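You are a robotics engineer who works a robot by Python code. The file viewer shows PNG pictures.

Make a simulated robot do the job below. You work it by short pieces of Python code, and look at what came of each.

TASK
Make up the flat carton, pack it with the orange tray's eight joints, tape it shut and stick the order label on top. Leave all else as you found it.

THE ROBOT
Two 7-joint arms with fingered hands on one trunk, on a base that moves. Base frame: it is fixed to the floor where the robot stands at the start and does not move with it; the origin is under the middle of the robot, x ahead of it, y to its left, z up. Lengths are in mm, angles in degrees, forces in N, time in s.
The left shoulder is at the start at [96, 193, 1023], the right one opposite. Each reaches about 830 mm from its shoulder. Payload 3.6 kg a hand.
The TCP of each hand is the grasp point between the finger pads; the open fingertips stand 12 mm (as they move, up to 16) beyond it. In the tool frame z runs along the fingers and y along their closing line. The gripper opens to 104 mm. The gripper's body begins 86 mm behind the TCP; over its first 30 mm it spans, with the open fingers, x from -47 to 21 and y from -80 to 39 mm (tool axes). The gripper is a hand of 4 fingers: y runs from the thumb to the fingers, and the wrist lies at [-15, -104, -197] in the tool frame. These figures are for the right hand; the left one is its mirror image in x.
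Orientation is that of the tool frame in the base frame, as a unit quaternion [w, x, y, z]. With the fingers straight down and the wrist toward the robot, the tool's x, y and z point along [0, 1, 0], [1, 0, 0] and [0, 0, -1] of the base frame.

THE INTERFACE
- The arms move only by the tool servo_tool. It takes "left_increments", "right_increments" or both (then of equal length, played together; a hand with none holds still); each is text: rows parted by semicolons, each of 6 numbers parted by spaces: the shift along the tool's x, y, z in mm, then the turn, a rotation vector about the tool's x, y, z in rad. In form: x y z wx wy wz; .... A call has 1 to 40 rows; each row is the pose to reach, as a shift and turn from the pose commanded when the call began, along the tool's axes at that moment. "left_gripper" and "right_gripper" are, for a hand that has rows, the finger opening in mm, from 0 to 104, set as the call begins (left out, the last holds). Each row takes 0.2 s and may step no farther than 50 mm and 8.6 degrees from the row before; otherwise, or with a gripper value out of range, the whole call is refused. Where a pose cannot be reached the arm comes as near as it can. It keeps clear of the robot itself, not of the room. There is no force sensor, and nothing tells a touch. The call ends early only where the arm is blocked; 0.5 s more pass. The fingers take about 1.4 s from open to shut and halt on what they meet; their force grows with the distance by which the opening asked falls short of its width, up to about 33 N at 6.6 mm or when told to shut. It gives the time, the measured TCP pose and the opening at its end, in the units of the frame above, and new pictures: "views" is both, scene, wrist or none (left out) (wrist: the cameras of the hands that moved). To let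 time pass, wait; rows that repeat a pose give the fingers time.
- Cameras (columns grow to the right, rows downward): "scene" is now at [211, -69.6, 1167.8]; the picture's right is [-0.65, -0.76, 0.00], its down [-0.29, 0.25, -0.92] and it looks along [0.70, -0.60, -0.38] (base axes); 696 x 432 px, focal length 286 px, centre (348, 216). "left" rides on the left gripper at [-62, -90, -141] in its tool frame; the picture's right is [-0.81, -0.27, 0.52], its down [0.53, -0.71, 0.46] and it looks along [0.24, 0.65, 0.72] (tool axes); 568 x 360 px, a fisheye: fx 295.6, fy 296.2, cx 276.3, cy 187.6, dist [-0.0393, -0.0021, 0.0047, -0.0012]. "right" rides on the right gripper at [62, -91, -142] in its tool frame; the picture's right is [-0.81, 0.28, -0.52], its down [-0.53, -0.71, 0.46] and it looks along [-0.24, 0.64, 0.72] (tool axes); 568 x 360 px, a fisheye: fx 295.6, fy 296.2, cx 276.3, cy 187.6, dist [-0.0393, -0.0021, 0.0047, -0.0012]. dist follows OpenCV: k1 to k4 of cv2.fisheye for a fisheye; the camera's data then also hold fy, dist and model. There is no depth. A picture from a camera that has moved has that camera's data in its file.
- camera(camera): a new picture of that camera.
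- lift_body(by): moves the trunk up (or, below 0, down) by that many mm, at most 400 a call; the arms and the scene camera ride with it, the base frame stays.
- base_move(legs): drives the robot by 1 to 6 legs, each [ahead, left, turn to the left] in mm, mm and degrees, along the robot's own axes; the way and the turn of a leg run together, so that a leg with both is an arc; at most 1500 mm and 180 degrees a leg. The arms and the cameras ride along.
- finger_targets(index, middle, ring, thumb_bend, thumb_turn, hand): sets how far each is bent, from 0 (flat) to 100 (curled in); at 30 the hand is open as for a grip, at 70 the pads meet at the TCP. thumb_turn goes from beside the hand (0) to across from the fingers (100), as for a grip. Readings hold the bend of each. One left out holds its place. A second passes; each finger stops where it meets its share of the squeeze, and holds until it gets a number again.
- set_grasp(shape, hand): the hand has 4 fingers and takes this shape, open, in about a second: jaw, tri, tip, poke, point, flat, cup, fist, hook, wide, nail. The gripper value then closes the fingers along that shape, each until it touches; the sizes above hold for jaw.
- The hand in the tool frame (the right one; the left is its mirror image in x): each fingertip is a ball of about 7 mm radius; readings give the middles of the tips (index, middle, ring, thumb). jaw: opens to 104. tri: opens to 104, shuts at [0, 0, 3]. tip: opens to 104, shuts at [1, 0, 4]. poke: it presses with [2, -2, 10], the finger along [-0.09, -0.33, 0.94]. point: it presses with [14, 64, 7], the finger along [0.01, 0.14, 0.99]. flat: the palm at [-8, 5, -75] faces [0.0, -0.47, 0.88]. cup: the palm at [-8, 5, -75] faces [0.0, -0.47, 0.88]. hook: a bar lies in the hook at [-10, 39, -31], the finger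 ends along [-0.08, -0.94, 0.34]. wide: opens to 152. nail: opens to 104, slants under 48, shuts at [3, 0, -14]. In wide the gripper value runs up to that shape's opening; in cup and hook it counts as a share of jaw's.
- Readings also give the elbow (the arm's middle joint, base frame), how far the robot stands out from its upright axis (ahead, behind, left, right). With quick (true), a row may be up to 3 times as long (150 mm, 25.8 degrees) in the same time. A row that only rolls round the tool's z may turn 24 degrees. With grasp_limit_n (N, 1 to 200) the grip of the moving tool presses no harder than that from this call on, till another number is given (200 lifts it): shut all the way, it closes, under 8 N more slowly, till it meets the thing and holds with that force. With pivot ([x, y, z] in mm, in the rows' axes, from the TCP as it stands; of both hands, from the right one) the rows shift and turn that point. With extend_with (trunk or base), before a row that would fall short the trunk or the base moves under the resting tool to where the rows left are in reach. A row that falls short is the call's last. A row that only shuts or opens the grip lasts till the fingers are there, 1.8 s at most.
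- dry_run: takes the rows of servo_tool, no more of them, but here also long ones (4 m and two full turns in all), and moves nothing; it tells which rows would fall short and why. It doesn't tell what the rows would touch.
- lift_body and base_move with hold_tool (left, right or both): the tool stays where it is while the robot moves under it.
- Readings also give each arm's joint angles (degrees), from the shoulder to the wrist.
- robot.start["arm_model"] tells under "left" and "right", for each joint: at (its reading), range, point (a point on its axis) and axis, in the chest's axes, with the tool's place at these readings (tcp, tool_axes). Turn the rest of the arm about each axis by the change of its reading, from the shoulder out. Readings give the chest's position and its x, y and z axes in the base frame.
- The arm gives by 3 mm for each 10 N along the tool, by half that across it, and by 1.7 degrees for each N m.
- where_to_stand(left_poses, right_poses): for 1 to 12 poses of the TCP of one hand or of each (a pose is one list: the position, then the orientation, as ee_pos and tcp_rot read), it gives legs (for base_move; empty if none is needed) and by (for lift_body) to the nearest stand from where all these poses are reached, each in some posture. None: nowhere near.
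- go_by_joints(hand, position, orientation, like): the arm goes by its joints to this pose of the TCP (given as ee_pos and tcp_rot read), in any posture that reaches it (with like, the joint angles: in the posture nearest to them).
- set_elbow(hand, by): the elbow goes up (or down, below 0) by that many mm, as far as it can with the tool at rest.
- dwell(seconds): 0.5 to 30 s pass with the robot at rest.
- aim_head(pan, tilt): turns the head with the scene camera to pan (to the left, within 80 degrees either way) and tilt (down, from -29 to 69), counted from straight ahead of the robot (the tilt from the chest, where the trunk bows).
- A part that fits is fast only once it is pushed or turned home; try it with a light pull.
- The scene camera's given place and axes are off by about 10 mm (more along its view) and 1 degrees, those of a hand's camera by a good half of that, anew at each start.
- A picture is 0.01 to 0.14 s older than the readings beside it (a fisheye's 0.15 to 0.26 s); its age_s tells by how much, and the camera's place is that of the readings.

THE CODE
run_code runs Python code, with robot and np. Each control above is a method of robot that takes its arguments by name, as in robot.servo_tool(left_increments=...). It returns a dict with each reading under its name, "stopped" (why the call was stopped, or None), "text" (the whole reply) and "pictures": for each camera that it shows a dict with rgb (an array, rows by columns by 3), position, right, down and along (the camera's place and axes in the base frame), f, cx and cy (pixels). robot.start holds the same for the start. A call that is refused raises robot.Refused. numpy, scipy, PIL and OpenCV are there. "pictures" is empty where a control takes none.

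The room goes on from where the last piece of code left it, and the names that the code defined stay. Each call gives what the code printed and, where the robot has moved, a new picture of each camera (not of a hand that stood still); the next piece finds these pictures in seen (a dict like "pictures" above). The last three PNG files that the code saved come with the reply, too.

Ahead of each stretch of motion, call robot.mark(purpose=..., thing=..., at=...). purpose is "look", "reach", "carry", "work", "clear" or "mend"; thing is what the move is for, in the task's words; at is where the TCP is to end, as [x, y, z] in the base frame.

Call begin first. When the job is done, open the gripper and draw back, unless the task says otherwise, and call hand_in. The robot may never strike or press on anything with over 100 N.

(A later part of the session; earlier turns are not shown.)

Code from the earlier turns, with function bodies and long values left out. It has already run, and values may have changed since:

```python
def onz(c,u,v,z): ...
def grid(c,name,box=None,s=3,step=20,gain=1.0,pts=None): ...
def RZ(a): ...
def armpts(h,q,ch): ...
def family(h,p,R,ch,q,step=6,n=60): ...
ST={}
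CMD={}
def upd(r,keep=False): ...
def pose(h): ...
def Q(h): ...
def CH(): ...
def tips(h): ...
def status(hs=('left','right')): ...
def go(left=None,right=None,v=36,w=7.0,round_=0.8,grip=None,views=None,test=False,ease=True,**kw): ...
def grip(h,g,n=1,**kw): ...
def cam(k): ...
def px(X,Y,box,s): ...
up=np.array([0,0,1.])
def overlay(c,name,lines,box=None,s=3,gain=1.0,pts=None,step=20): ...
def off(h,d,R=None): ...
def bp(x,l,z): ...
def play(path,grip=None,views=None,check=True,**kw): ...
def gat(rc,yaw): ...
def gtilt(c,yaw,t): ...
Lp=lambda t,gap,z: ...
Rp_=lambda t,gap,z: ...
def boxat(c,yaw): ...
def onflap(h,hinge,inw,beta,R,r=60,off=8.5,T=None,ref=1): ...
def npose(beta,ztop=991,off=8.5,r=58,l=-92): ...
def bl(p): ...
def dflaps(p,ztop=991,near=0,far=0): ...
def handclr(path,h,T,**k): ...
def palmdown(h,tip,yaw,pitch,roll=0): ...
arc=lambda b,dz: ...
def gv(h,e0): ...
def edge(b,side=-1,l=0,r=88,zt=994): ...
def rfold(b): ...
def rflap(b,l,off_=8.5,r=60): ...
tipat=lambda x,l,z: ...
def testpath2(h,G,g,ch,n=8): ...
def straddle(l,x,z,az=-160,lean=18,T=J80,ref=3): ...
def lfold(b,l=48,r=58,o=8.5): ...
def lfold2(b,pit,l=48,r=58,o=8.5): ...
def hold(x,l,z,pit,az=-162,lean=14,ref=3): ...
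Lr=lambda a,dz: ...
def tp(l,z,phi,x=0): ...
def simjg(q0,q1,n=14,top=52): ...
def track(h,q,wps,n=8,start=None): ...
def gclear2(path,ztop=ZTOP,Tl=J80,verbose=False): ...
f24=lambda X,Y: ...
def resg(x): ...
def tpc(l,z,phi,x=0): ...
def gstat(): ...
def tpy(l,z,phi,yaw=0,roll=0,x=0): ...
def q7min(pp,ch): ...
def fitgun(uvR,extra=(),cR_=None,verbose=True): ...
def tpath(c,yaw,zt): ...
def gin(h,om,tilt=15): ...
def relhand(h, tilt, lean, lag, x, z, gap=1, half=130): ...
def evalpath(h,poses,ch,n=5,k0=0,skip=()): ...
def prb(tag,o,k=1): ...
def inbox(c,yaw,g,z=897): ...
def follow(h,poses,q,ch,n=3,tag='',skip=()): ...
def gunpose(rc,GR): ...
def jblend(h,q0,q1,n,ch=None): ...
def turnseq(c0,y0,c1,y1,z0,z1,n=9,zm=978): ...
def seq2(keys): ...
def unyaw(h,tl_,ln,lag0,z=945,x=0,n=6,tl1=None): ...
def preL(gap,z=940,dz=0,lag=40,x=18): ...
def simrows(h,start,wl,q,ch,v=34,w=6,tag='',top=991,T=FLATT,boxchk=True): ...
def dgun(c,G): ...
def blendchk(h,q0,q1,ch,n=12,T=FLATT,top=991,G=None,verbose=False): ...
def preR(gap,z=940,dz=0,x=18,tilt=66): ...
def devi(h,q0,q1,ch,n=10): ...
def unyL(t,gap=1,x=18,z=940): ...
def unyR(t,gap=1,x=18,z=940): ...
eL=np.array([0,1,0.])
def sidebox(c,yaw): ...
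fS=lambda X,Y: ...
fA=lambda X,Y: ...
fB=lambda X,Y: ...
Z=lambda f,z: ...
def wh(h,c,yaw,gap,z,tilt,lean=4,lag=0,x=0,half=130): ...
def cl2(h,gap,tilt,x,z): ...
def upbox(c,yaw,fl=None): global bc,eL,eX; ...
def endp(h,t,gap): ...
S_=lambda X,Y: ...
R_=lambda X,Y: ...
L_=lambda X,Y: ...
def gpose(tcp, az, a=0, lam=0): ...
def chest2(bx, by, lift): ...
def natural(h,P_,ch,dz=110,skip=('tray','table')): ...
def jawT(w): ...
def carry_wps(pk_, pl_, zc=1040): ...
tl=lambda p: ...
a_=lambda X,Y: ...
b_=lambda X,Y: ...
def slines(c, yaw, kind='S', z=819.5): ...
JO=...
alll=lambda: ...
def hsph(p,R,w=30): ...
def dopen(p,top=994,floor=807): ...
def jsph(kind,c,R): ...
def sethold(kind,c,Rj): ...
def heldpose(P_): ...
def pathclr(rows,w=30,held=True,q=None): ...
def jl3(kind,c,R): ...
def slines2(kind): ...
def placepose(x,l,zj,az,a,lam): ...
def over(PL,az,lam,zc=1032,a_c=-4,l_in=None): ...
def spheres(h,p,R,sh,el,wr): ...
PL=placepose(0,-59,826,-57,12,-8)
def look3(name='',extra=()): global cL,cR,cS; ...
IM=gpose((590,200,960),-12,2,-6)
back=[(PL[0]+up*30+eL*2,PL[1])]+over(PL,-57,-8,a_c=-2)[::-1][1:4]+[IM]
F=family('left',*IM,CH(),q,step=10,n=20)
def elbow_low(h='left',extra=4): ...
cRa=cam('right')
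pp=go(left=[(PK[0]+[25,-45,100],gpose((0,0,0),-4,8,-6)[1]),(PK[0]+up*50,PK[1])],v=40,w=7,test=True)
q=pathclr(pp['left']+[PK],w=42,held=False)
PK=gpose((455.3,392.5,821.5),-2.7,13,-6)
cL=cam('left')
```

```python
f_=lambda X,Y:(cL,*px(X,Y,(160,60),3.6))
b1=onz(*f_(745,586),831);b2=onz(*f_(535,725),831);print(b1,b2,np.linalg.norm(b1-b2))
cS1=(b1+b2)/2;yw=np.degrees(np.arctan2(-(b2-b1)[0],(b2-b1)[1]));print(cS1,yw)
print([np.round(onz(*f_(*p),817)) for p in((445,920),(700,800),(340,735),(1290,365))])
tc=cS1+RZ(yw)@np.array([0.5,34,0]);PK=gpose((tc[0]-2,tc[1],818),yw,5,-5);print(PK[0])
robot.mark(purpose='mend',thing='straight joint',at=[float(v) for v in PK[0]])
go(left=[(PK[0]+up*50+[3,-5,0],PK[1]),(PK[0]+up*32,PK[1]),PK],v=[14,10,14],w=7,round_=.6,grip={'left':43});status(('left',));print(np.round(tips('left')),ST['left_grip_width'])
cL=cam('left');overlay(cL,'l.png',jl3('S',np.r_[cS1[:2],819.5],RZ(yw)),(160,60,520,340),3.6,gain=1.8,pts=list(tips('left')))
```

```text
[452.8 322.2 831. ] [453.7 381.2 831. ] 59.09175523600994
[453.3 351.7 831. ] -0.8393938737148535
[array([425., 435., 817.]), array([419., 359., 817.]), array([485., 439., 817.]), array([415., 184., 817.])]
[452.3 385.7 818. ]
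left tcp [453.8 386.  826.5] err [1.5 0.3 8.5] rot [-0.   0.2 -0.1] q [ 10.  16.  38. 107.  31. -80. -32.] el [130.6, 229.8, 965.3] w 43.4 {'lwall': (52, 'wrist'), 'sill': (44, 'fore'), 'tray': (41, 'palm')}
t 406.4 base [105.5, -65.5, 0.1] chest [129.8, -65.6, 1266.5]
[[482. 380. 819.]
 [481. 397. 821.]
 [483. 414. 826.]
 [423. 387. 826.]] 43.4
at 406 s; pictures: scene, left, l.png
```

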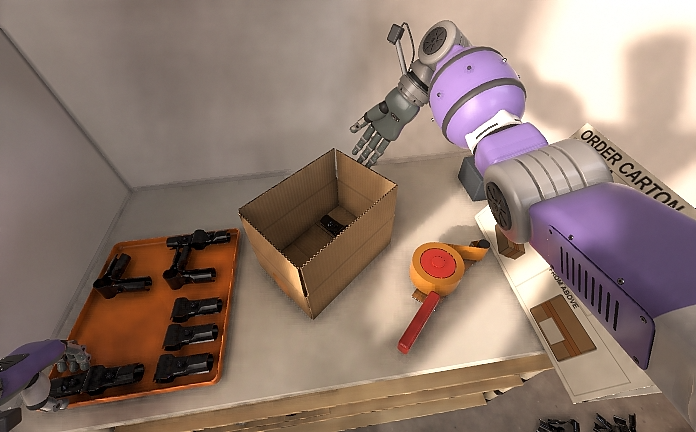

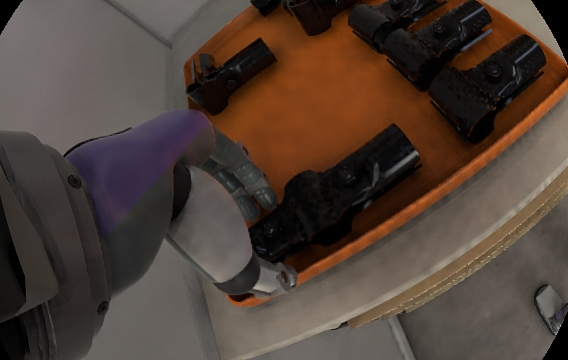

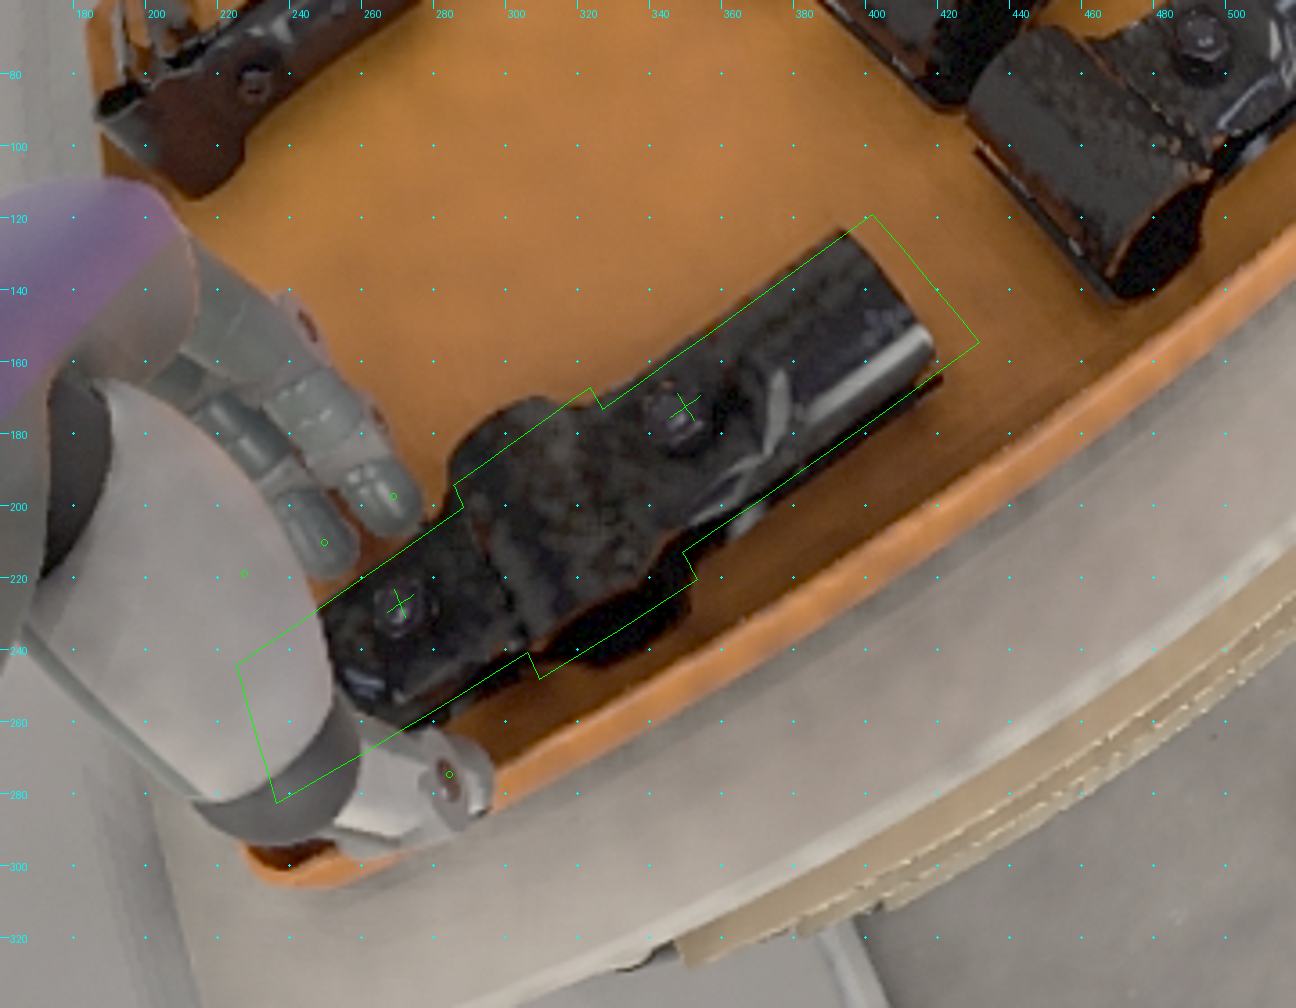

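```python
P1=(np.array([454.5,385.7,827]),PK[1]);P2=(np.array([454.8,385.7,818.5]),PK[1])
go(left=[P1],v=10,grip={'left':35});print(np.round(tips('left'),1),ST['left_grip_width']);status(('left',))
go(left=[P2],v=6);print(np.round(tips('left'),1),ST['left_grip_width']);status(('left',))
cL=cam('left');overlay(cL,'l.png',jl3('S',np.r_[cS1[:2],819.5],RZ(yw)),(160,60,520,340),3.6,gain=1.8,pts=list(tips('left')))
```

```text
[[476.4 379.3 823.2]
 [476.4 397.5 826.5]
 [477.8 414.1 830.3]
 [433.7 387.7 830.1]] 29.5
left tcp [454.6 386.1 830.1] err [0.1 0.4 3.1] rot [-0.   0.1 -0.2] q [ 11.  16.  38. 107.  31. -80. -33.] el [135.3, 225.6, 964.6] w 29.5 {'lwall': (51, 'wrist'), 'sill': (43, 'fore'), 'tray': (43, 'palm')}
t 407.3 base [105.5, -65.5, 0.1] chest [129.9, -64.2, 1267.5]
[[479.9 379.9 813.3]
 [480.4 396.6 814.6]
 [481.1 412.3 820.9]
 [425.1 385.5 820.6]] 39.5
left tcp [455.7 385.3 820.3] err [ 0.9 -0.4  1.8] rot [-0.2  0.1 -0.2] q [ 11.  15.  38. 105.  31. -78. -34.] el [130.9, 226.6, 965.5] w 39.5 {'lwall': (51, 'fore'), 'sill': (44, 'fore'), 'tray': (33, 'palm')}
t 408.5 base [105.5, -65.5, 0.1] chest [129.8, -64.0, 1267.5]
at 408 s; pictures: scene, left, l.png
```

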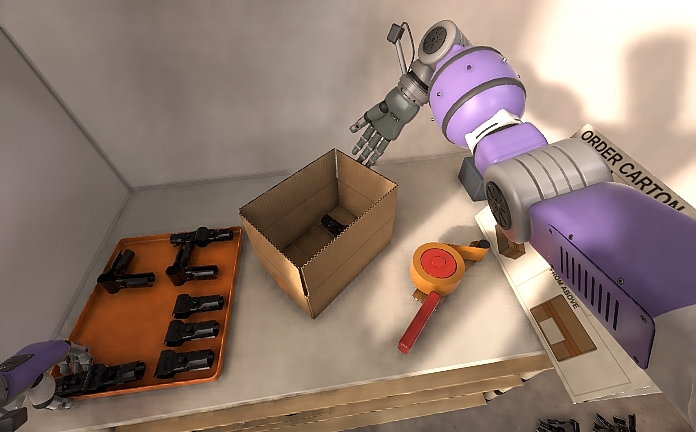

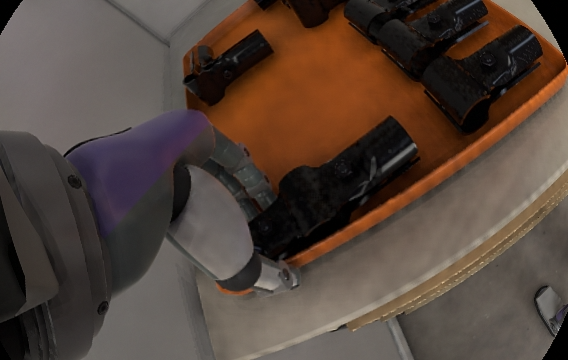

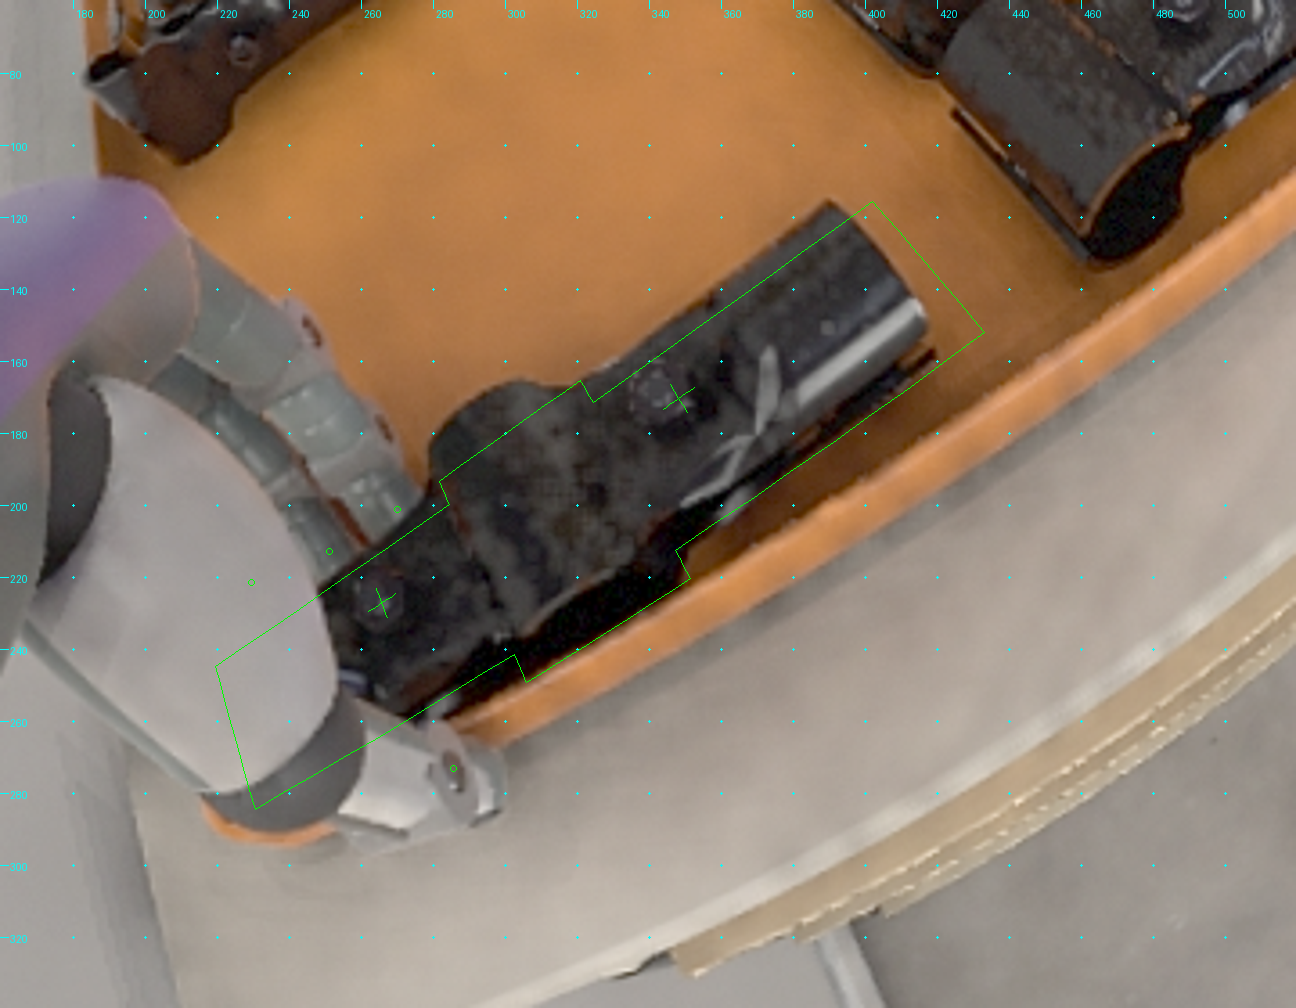

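```python
f_=lambda X,Y:(cL,*px(X,Y,(160,60),3.6))
b1=onz(*f_(655,392),831);b2=onz(*f_(378,598),831);print(b1,b2,np.linalg.norm(b1-b2))
cS1=(b1+b2)/2;yw=np.degrees(np.arctan2(-(b2-b1)[0],(b2-b1)[1]));print(cS1,yw)
print([np.round(onz(*f_(*p),818)) for p in((505,745),(800,580),(800,540),(1290,215),(1290,172),(270,840))])
cS=cam('scene');overlay(cS,'s.png',sum([jl3(v[2],np.r_[v[0],819.5],RZ(v[1])) for v in JO.values()],[]),(20,215,260,420),5.5,gain=1.8,step=10)
```

```text
[456.  324.3 831. ] [454.6 381.8 831. ] 57.54656431001055
[455.3 353.  831. ] 1.3615089253378414
[array([425., 376., 818.]), array([422., 322., 818.]), array([427., 318., 818.]), array([418., 218., 818.]), array([424., 211., 818.]), array([432., 428., 818.])]
at 408 s; pictures: s.png
```

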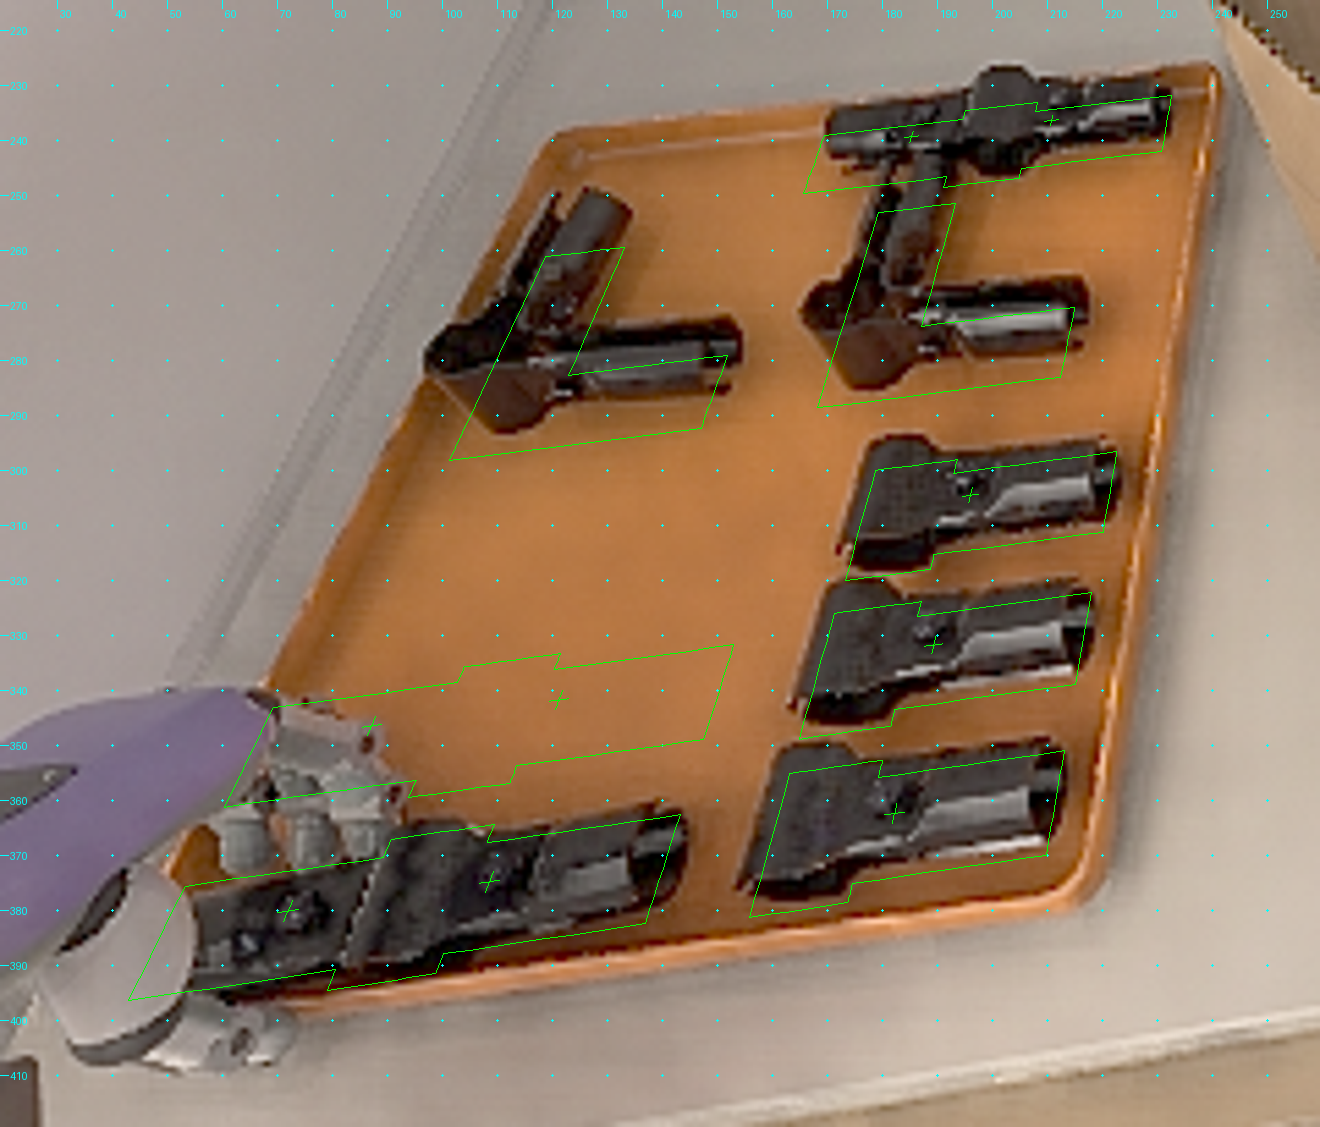

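```python
Rg=gpose((0,0,0),1.4,5,0)[1]
robot.mark(purpose='mend',thing='straight joint',at=[481,353,820])
go(left=[(np.array([454,385.7,830]),CMD['left'][1]),(np.array([453,385.7,846]),CMD['left'][1])],v=10,grip={'left':56})
go(left=[(np.array([452,355,844]),Rg),(np.array([452,353,827]),Rg),(np.array([484,353.5,826.5]),Rg),(np.array([481,353.5,818.5]),Rg)],v=[16,10,10,6],round_=.35)
print(np.round(tips('left'),1),ST['left_grip_width']);status(('left',))
cL=cam('left');overlay(cL,'l.png',jl3('S',np.array([479,353.5,819.5]),RZ(1.4)),(160,60,520,340),3.6,gain=1.8,pts=list(tips('left')))
```

```text
[[514.5 348.5 817.9]
 [513.4 365.  818.3]
 [515.1 381.8 822.2]
 [436.6 354.3 827.8]] 60.4
left tcp [480.  353.1 825.8] err [-1.  -0.4  7.3] rot [0.1 0.9 0.1] q [ 15.  14.  35. 105.  28. -82. -27.] el [157.6, 218.7, 960.5] w 60.4 {'lwall': (69, 'fore'), 'sill': (64, 'fore'), 'tray': (38, 'palm')}
t 412.5 base [105.5, -65.5, 0.1] chest [128.9, -64.7, 1266.1]
at 412 s; pictures: scene, left, l.png
```

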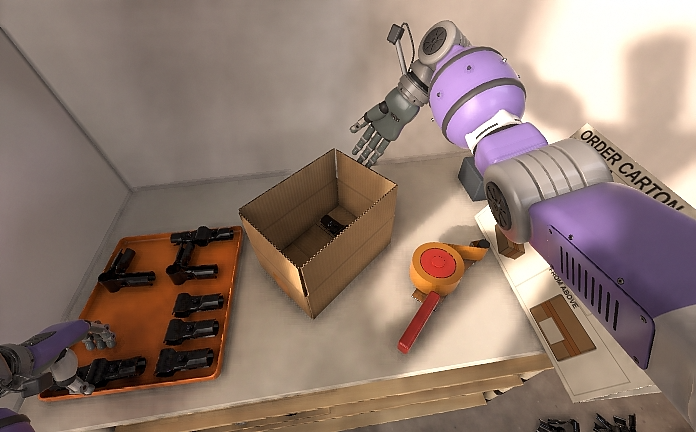

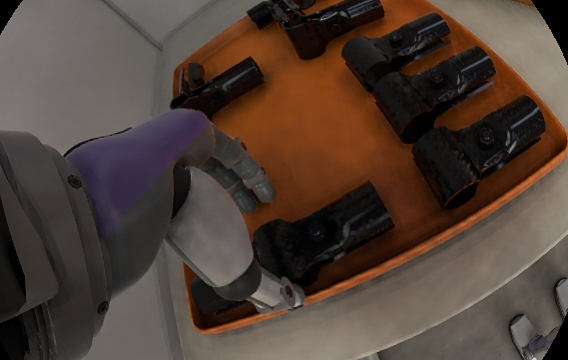

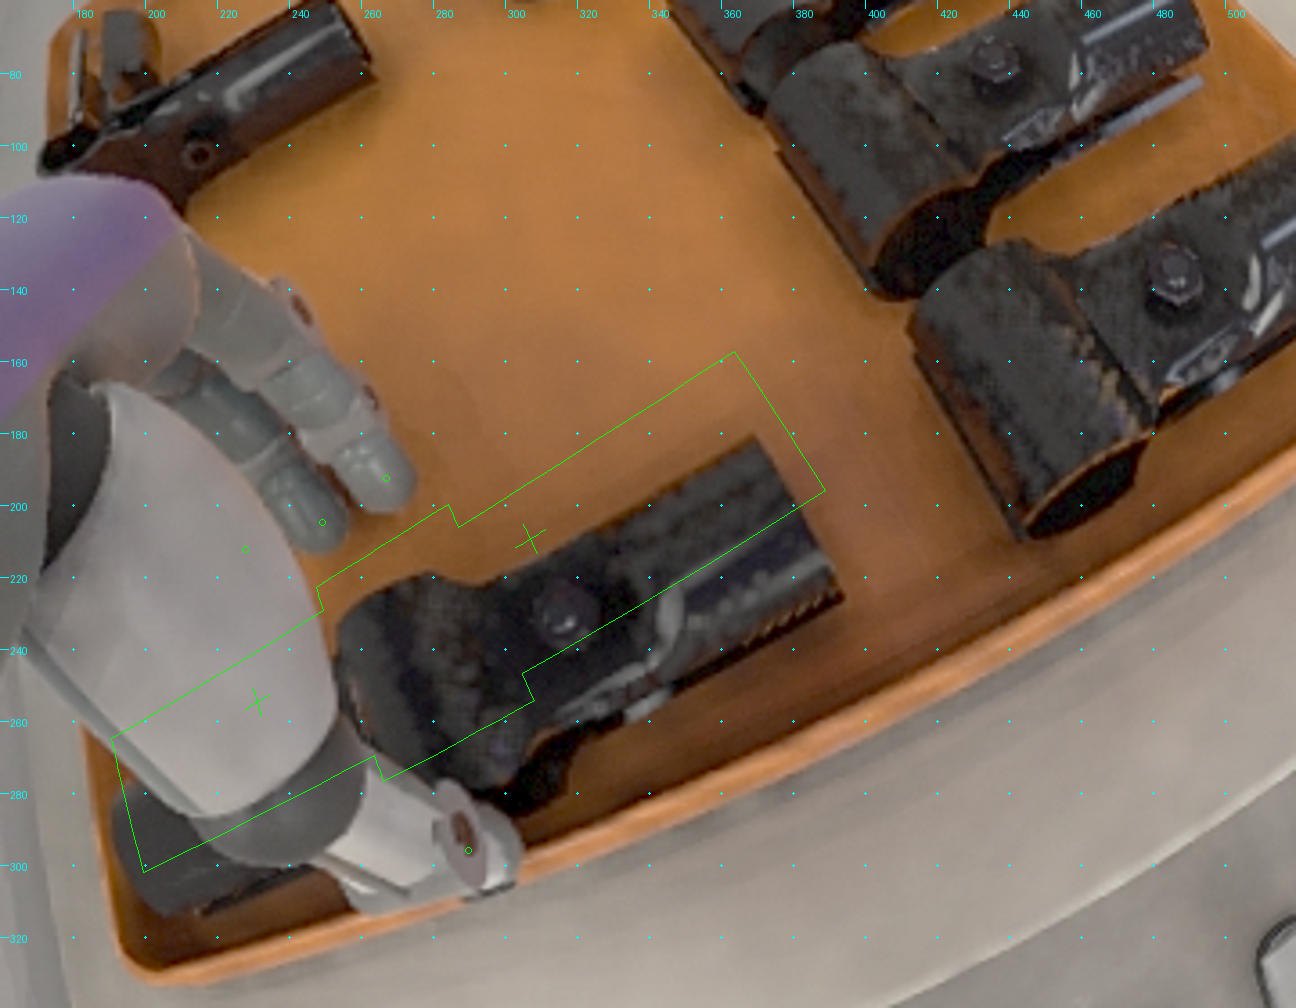

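```python
f_=lambda X,Y:(cL,*px(X,Y,(160,60),3.6))
print('bolt',onz(*f_(565,612),831),'end',onz(*f_(752,437),828),onz(*f_(843,597),817))
print('rim',[np.round(onz(*f_(*p),818)) for p in((150,975),(340,945),(540,880),(540,848),(800,765),(800,730),(1290,490),(1290,450))])
print(ST['left_bend'],ST['left_fingertips'])
cS=cam('scene');grid(cS,'s.png',(20,320,160,420),9,gain=1.8,step=10,pts=list(tips('left')));grid(cL,'l.png',(230,240,350,340),10,gain=2.2,step=10,pts=list(tips('left')))
```

```text
bolt [464.7 323.  831. ] end [476.2 283.  828. ] [448.1 282.8 817. ]
rim [array([440., 436., 818.]), array([432., 389., 818.]), array([429., 348., 818.]), array([434., 346., 818.]), array([427., 301., 818.]), array([432., 299., 818.]), array([420., 207., 818.]), array([425., 202., 818.])]
[49.0, 48.0, 49.0, 45.0, 100.0] [[-5.5, 35.0, 4.3], [11.0, 34.3, 4.0], [27.8, 36.0, 0.0], [2.3, -43.3, 2.5]]
at 412 s; pictures: s.png, l.png
```

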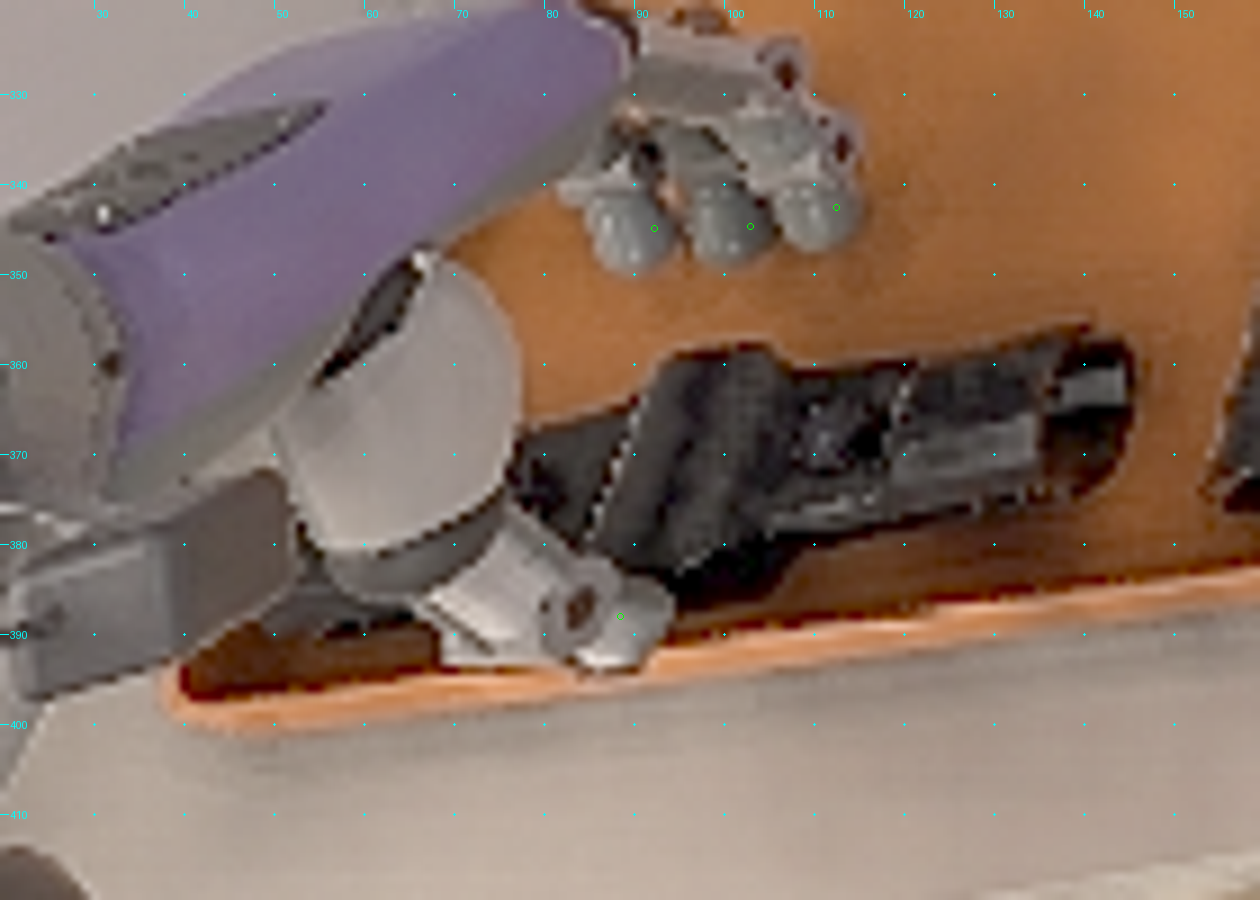

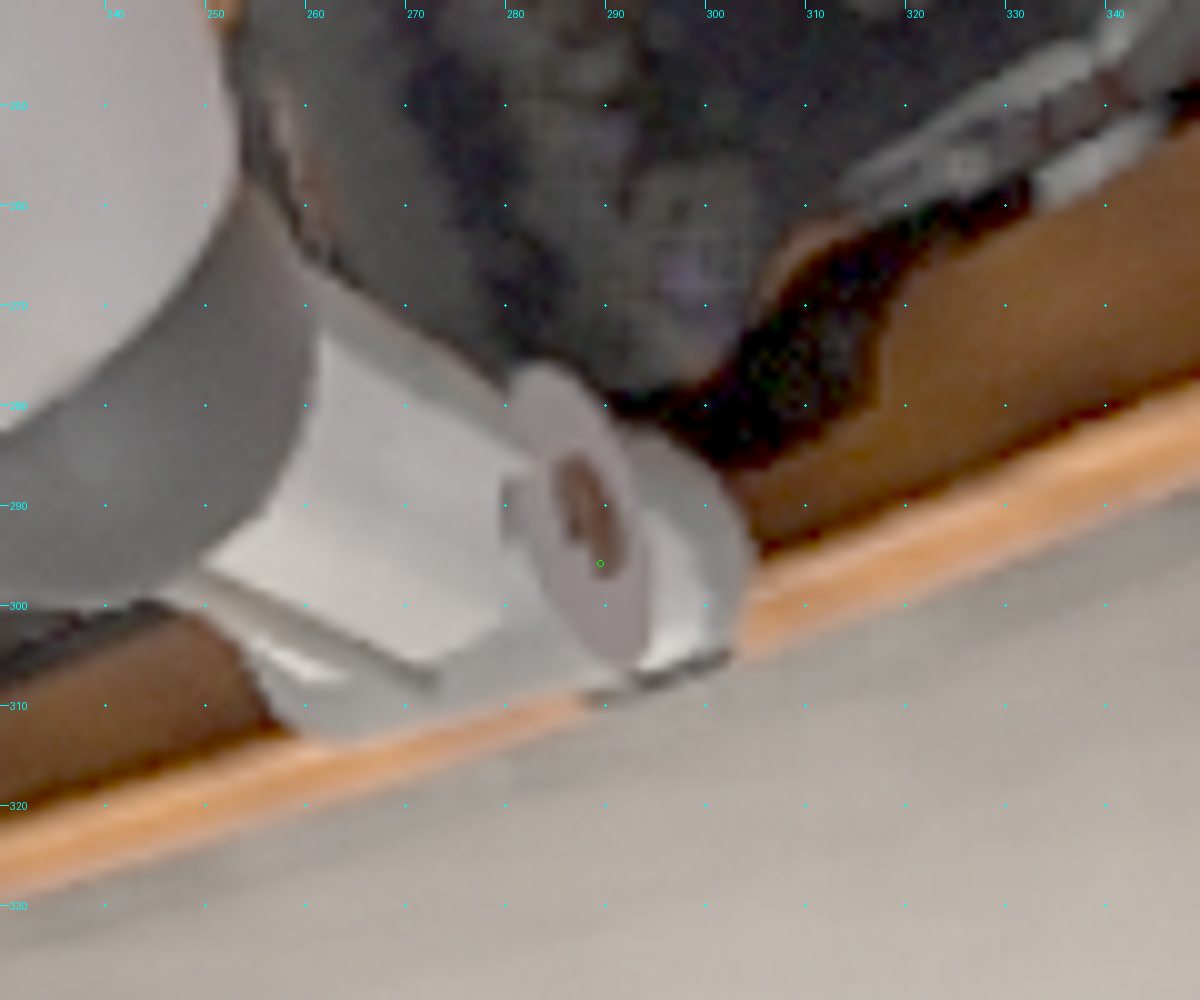

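```python
go(left=[(np.array([481,353.5,830]),Rg),(np.array([489,353.5,829.5]),Rg)],v=[6,5],round_=.3)
print(np.round(tips('left'),1),ST['left_grip_width']);status(('left',))
t_=tips('left')[3]
if t_[0]>447:
    go(left=[(np.array([487.5,353.5,818.5]),Rg)],v=6);print(np.round(tips('left'),1),ST['left_grip_width']);status(('left',))
cL=cam('left');overlay(cL,'l.png',jl3('S',np.array([482,353.5,819.5]),RZ(1.4)),(160,60,520,340),3.6,gain=1.8,pts=list(tips('left')))
```

```text
[[525.3 347.9 824. ]
 [524.3 364.4 824.4]
 [526.  381.3 828.3]
 [463.8 349.7 830.2]] 50.1
left tcp [490.7 352.7 831.3] err [ 1.7 -0.8  1.8] rot [ 0.1 -0.1 -0.2] q [ 16.  14.  34. 105.  28. -82. -27.] el [161.3, 217.2, 964.1] w 50.1 {'sill': (66, 'fore'), 'tray': (44, 'palm')}
t 414.2 base [105.6, -65.5, 0.1] chest [130.5, -64.1, 1267.7]
[[523.3 346.7 811.3]
 [522.3 363.2 811.7]
 [524.  380.1 815.6]
 [451.9 350.6 818.7]] 56.9
left tcp [488.7 351.5 818.7] err [ 1.2 -2.   0.2] rot [ 0.1  0.  -0.2] q [ 16.  14.  34. 103.  28. -80. -28.] el [162.5, 220.0, 959.8] w 56.9 {'sill': (66, 'fore'), 'tray': (32, 'palm')}
t 415.4 base [105.5, -65.5, 0.1] chest [130.2, -64.1, 1267.7]
at 415 s; pictures: scene, left, l.png
```

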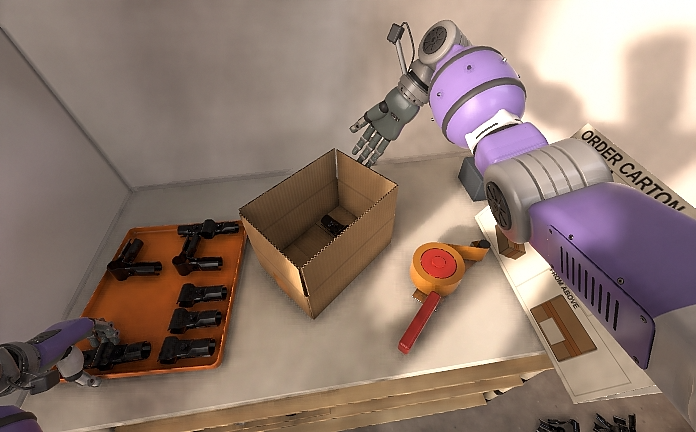

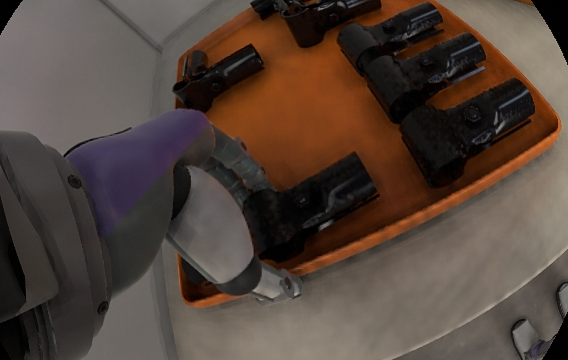

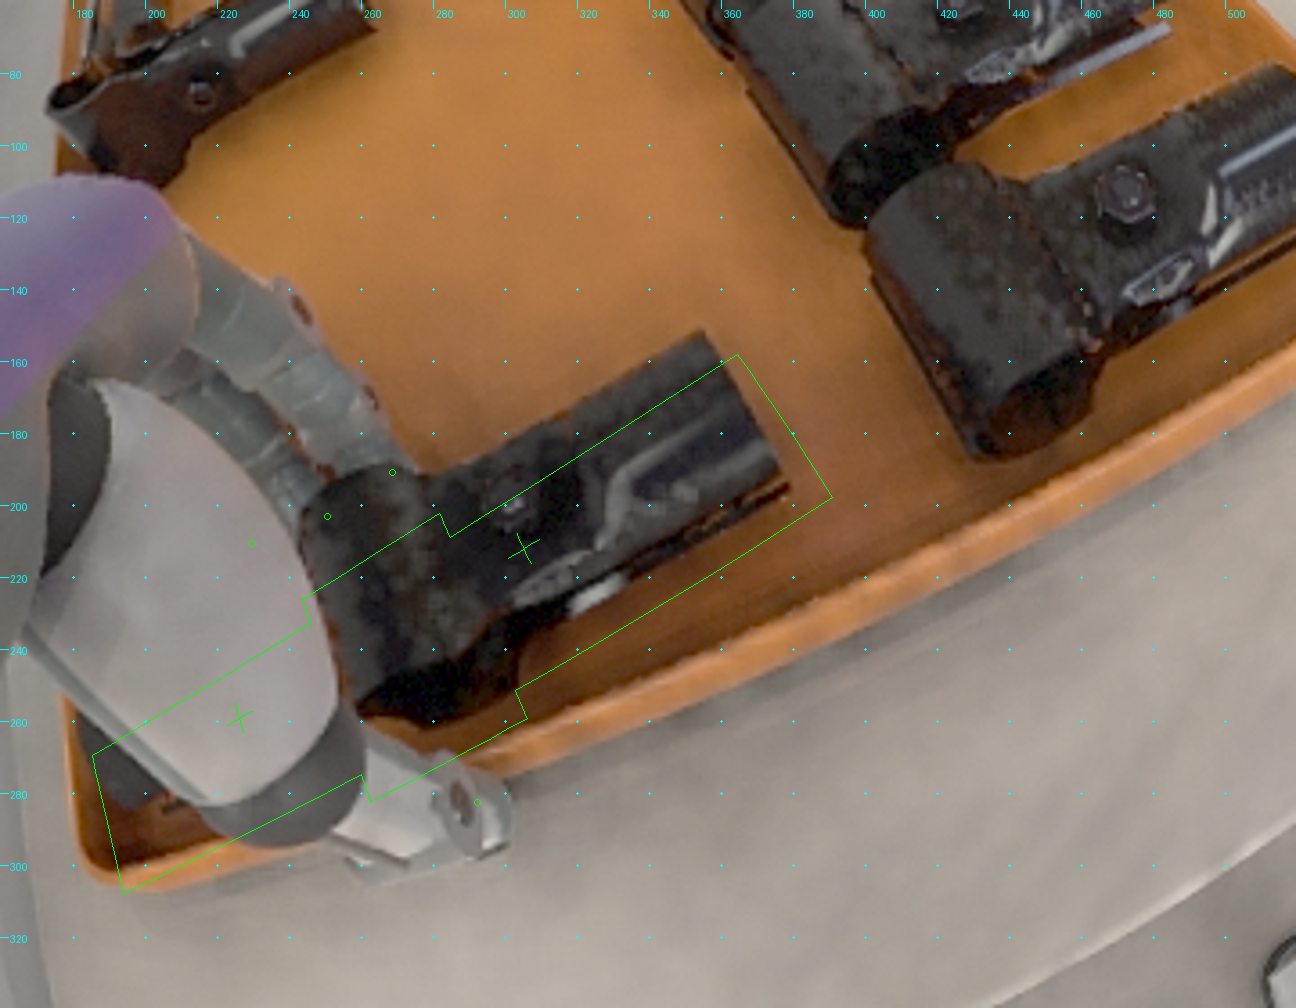

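```python
f_=lambda X,Y:(cL,*px(X,Y,(160,60),3.6))
print('bolt',onz(*f_(513,503),831),'end',onz(*f_(703,333),828),onz(*f_(790,487),817),'left end',onz(*f_(115,805),825))
print('rim',[np.round(onz(*f_(*p),819)) for p in((105,885),(250,855),(540,768),(540,735),(800,655),(800,615),(1290,385),(1290,342))])
cS=cam('scene');grid(cS,'s.png',(20,205,260,420),5.5,gain=1.8,step=10)
Rg0=gpose((0,0,0),1,0,0)[1]
for x_ in(414,):
    pp=go(left=[off('left',[0,0,28]),(np.array([x_+10,351,850]),Rg0),(np.array([x_,351,834]),Rg0)],v=22,test=True)
```

```text
bolt [490.9 322.  831. ] end [501.7 280.9 828. ] [474.5 281.7 817. ] left end [480.2 421.9 825. ]
rim [array([468., 435., 819.]), array([461., 397., 819.]), array([452., 338., 819.]), array([458., 336., 819.]), array([448., 293., 819.]), array([454., 290., 819.]), array([440., 199., 819.]), array([445., 194., 819.])]
pred left 8 rows err 0.3 marg 27 q [  2.   8.  44. 116.  38. -78. -33.] {'sill': (35, 'fore', 7), 'tray': (35, 'palm', 0)}
dry: every row is in reach
left fingertips at the last pose, as now bent (base frame): [[450.0, 345.0, 831.0], [449.0, 362.0, 831.0], [450.0, 379.0, 835.0], [378.0, 350.0, 832.0]]
at 415 s; pictures: scene, s.png
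```

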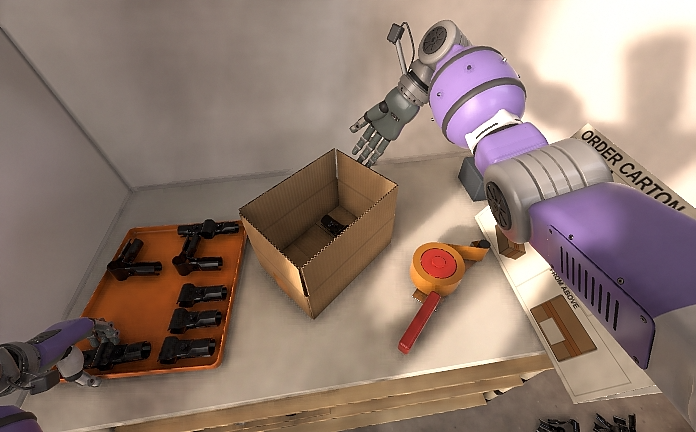

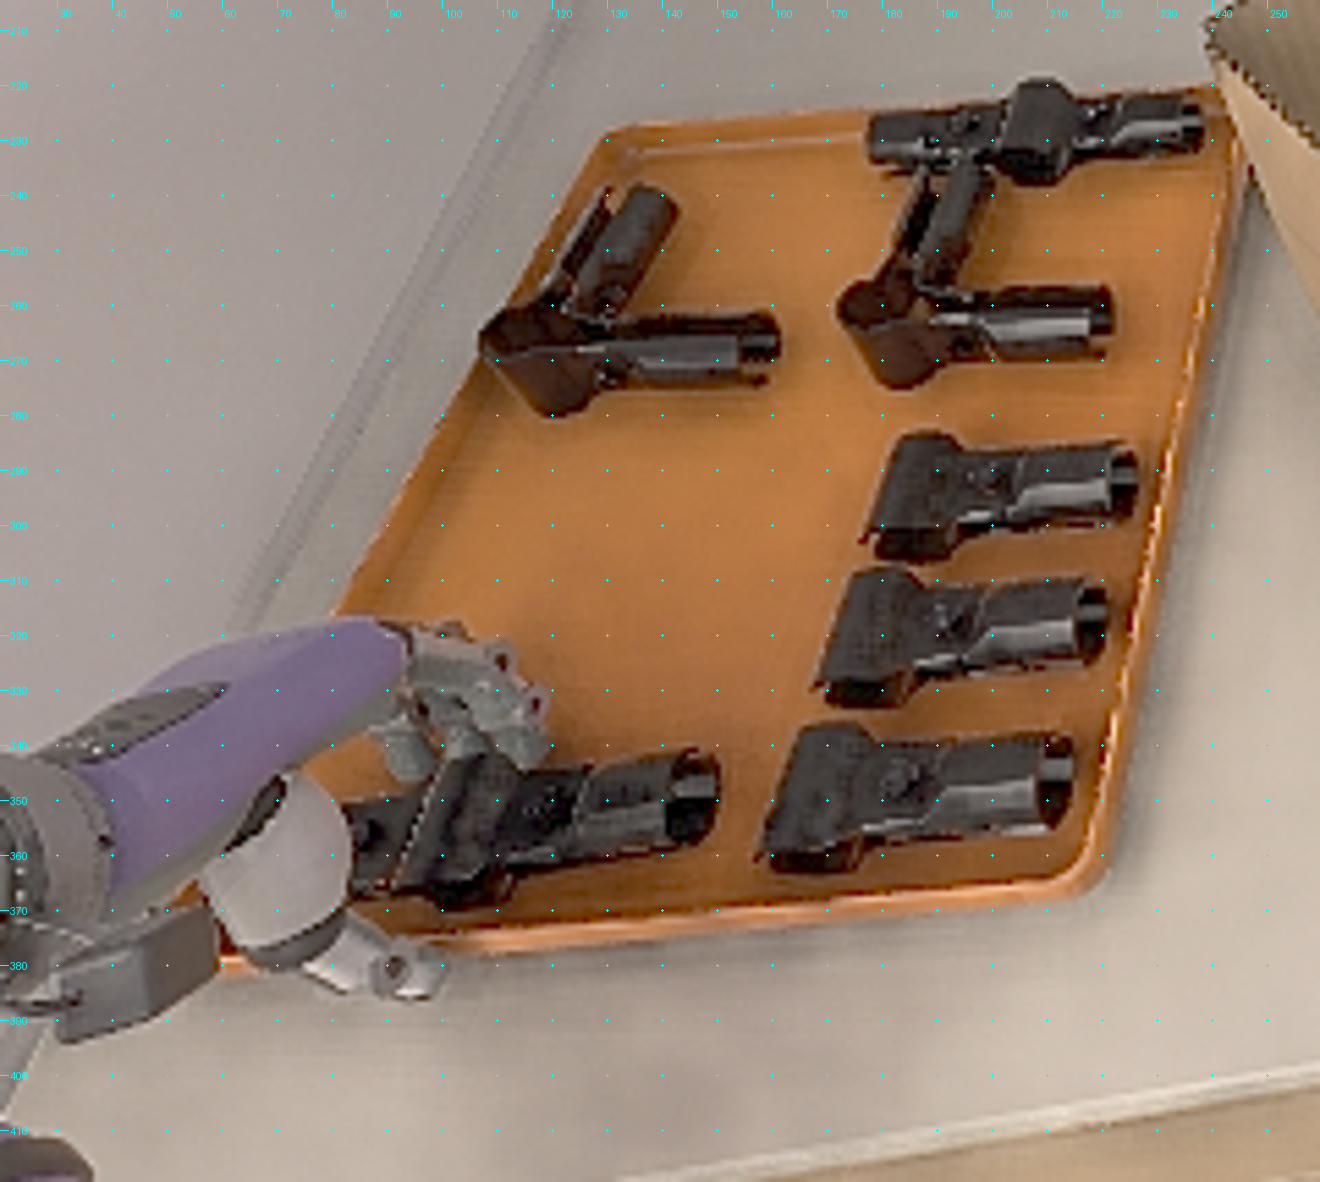

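```python
Rg=gpose((0,0,0),0,6,6)[1]
PK=(np.array([500,322,819]),Rg)
robot.mark(purpose='mend',thing='straight joint',at=[float(v) for v in PK[0]])
go(left=[off('left',[-2,0,26]),(PK[0]+[0,8,32],Rg),(PK[0]+up*22,Rg)],v=[12,16,10],grip={'left':48});print(np.round(tips('left'),1),ST['left_grip_width']);status(('left',))
cL=cam('left');t_=tips('left')[3]
overlay(cL,'l.png',jl3('S',np.array([491.5,352,819.5]),RZ(-1.5))+[(np.r_[t_[:2],819],np.r_[t_[:2],840]),(np.array([458,336,819.]),np.array([454,290,819.]))],(160,100,480,350),4,gain=1.8,pts=list(tips('left')))
```

```text
[[530.9 314.4 835.3]
 [531.4 330.8 833.3]
 [532.  347.7 835.5]
 [469.  321.5 842.5]] 47.8
left tcp [500.9 321.2 841.8] err [ 0.9 -0.8  0.8] rot [ 0.1 -0.  -0.3] q [ 19.  13.  33. 105.  31. -88. -25.] el [179.8, 215.3, 960.5] w 47.8 {'tray': (53, 'palm')}
t 417.3 base [105.5, -65.5, 0.1] chest [130.3, -64.1, 1267.6]
at 417 s; pictures: scene, left, l.png
```

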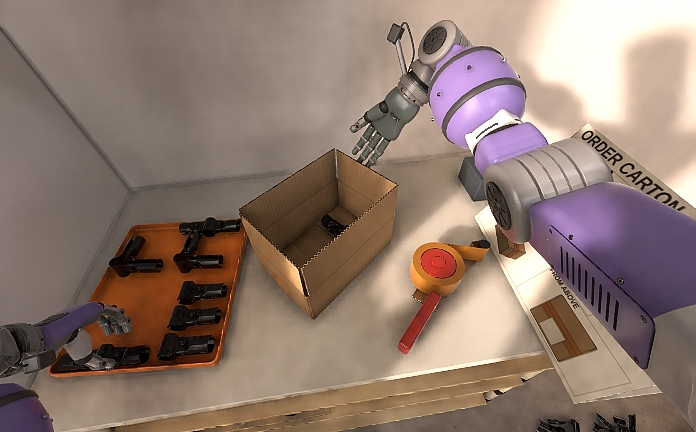

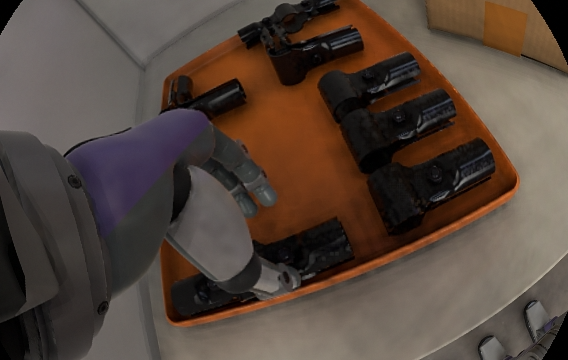

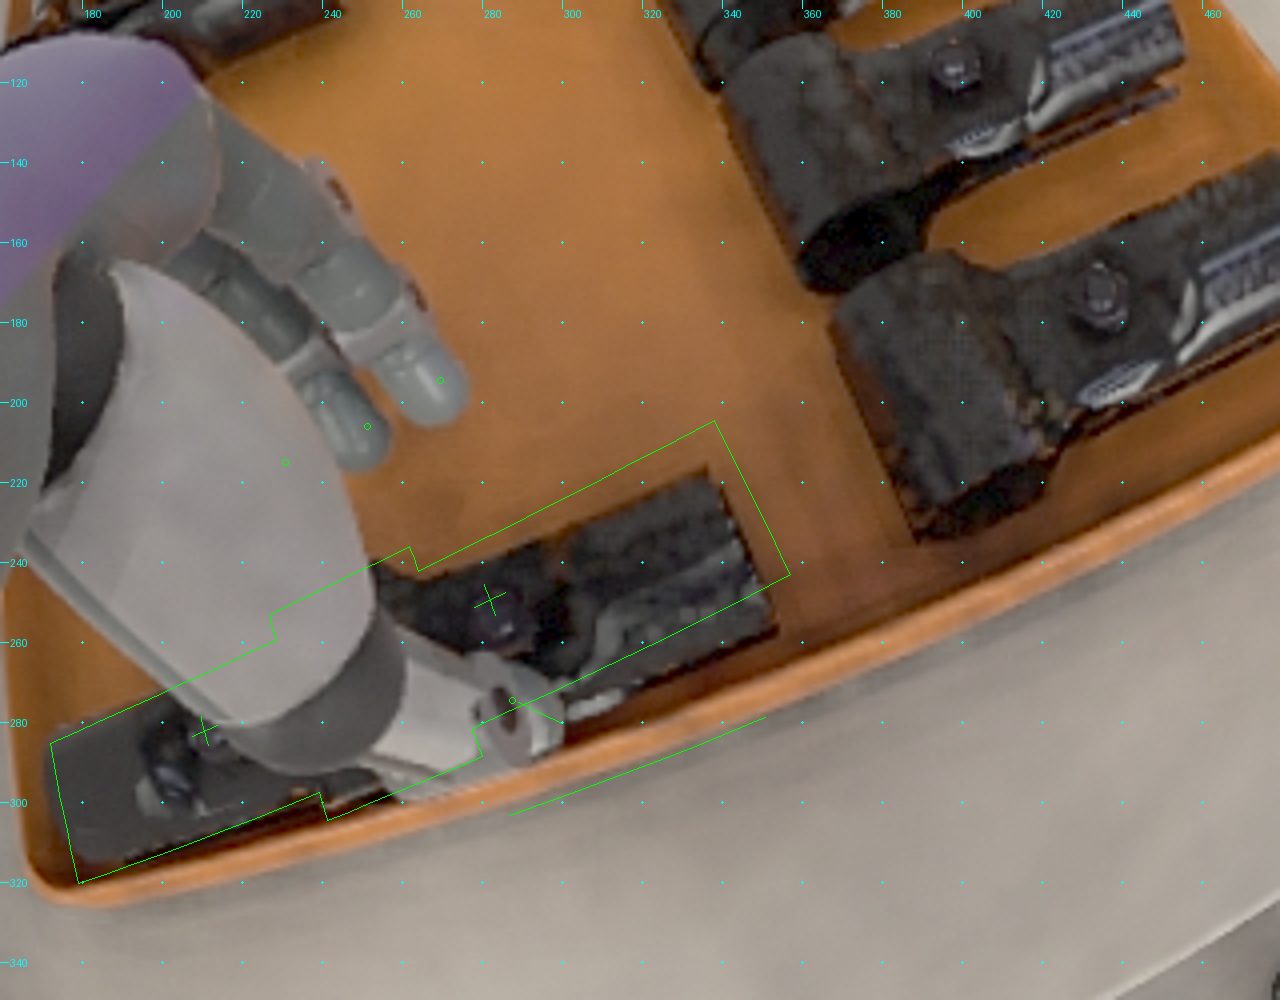

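```python
f_=lambda X,Y:(cL,*px(X,Y,(160,100),4))
print('bolt',onz(*f_(503,620),831),'end',onz(*f_(707,467),828),onz(*f_(777,630),817),'left end',onz(*f_(45,735),825),onz(*f_(85,860),817))
print('rim',[np.round(onz(*f_(*p),819)) for p in((60,900),(300,860),(300,830),(600,762),(600,735),(900,635),(900,605),(1275,460),(1275,428))])
cS=cam('scene');grid(cS,'s.png',(20,300,180,400),8,gain=1.8,step=10,pts=list(tips('left')))
```

```text
bolt [486.2 321.1 831. ] end [494.5 279.9 828. ] [466.9 282.2 817. ] left end [509.1 424.5 825. ] [482.8 427.6 817. ]
rim [array([476., 435., 819.]), array([466., 377., 819.]), array([471., 375., 819.]), array([460., 318., 819.]), array([464., 316., 819.]), array([455., 265., 819.]), array([460., 262., 819.]), array([446., 193., 819.]), array([450., 190., 819.])]
at 417 s; pictures: s.png
```

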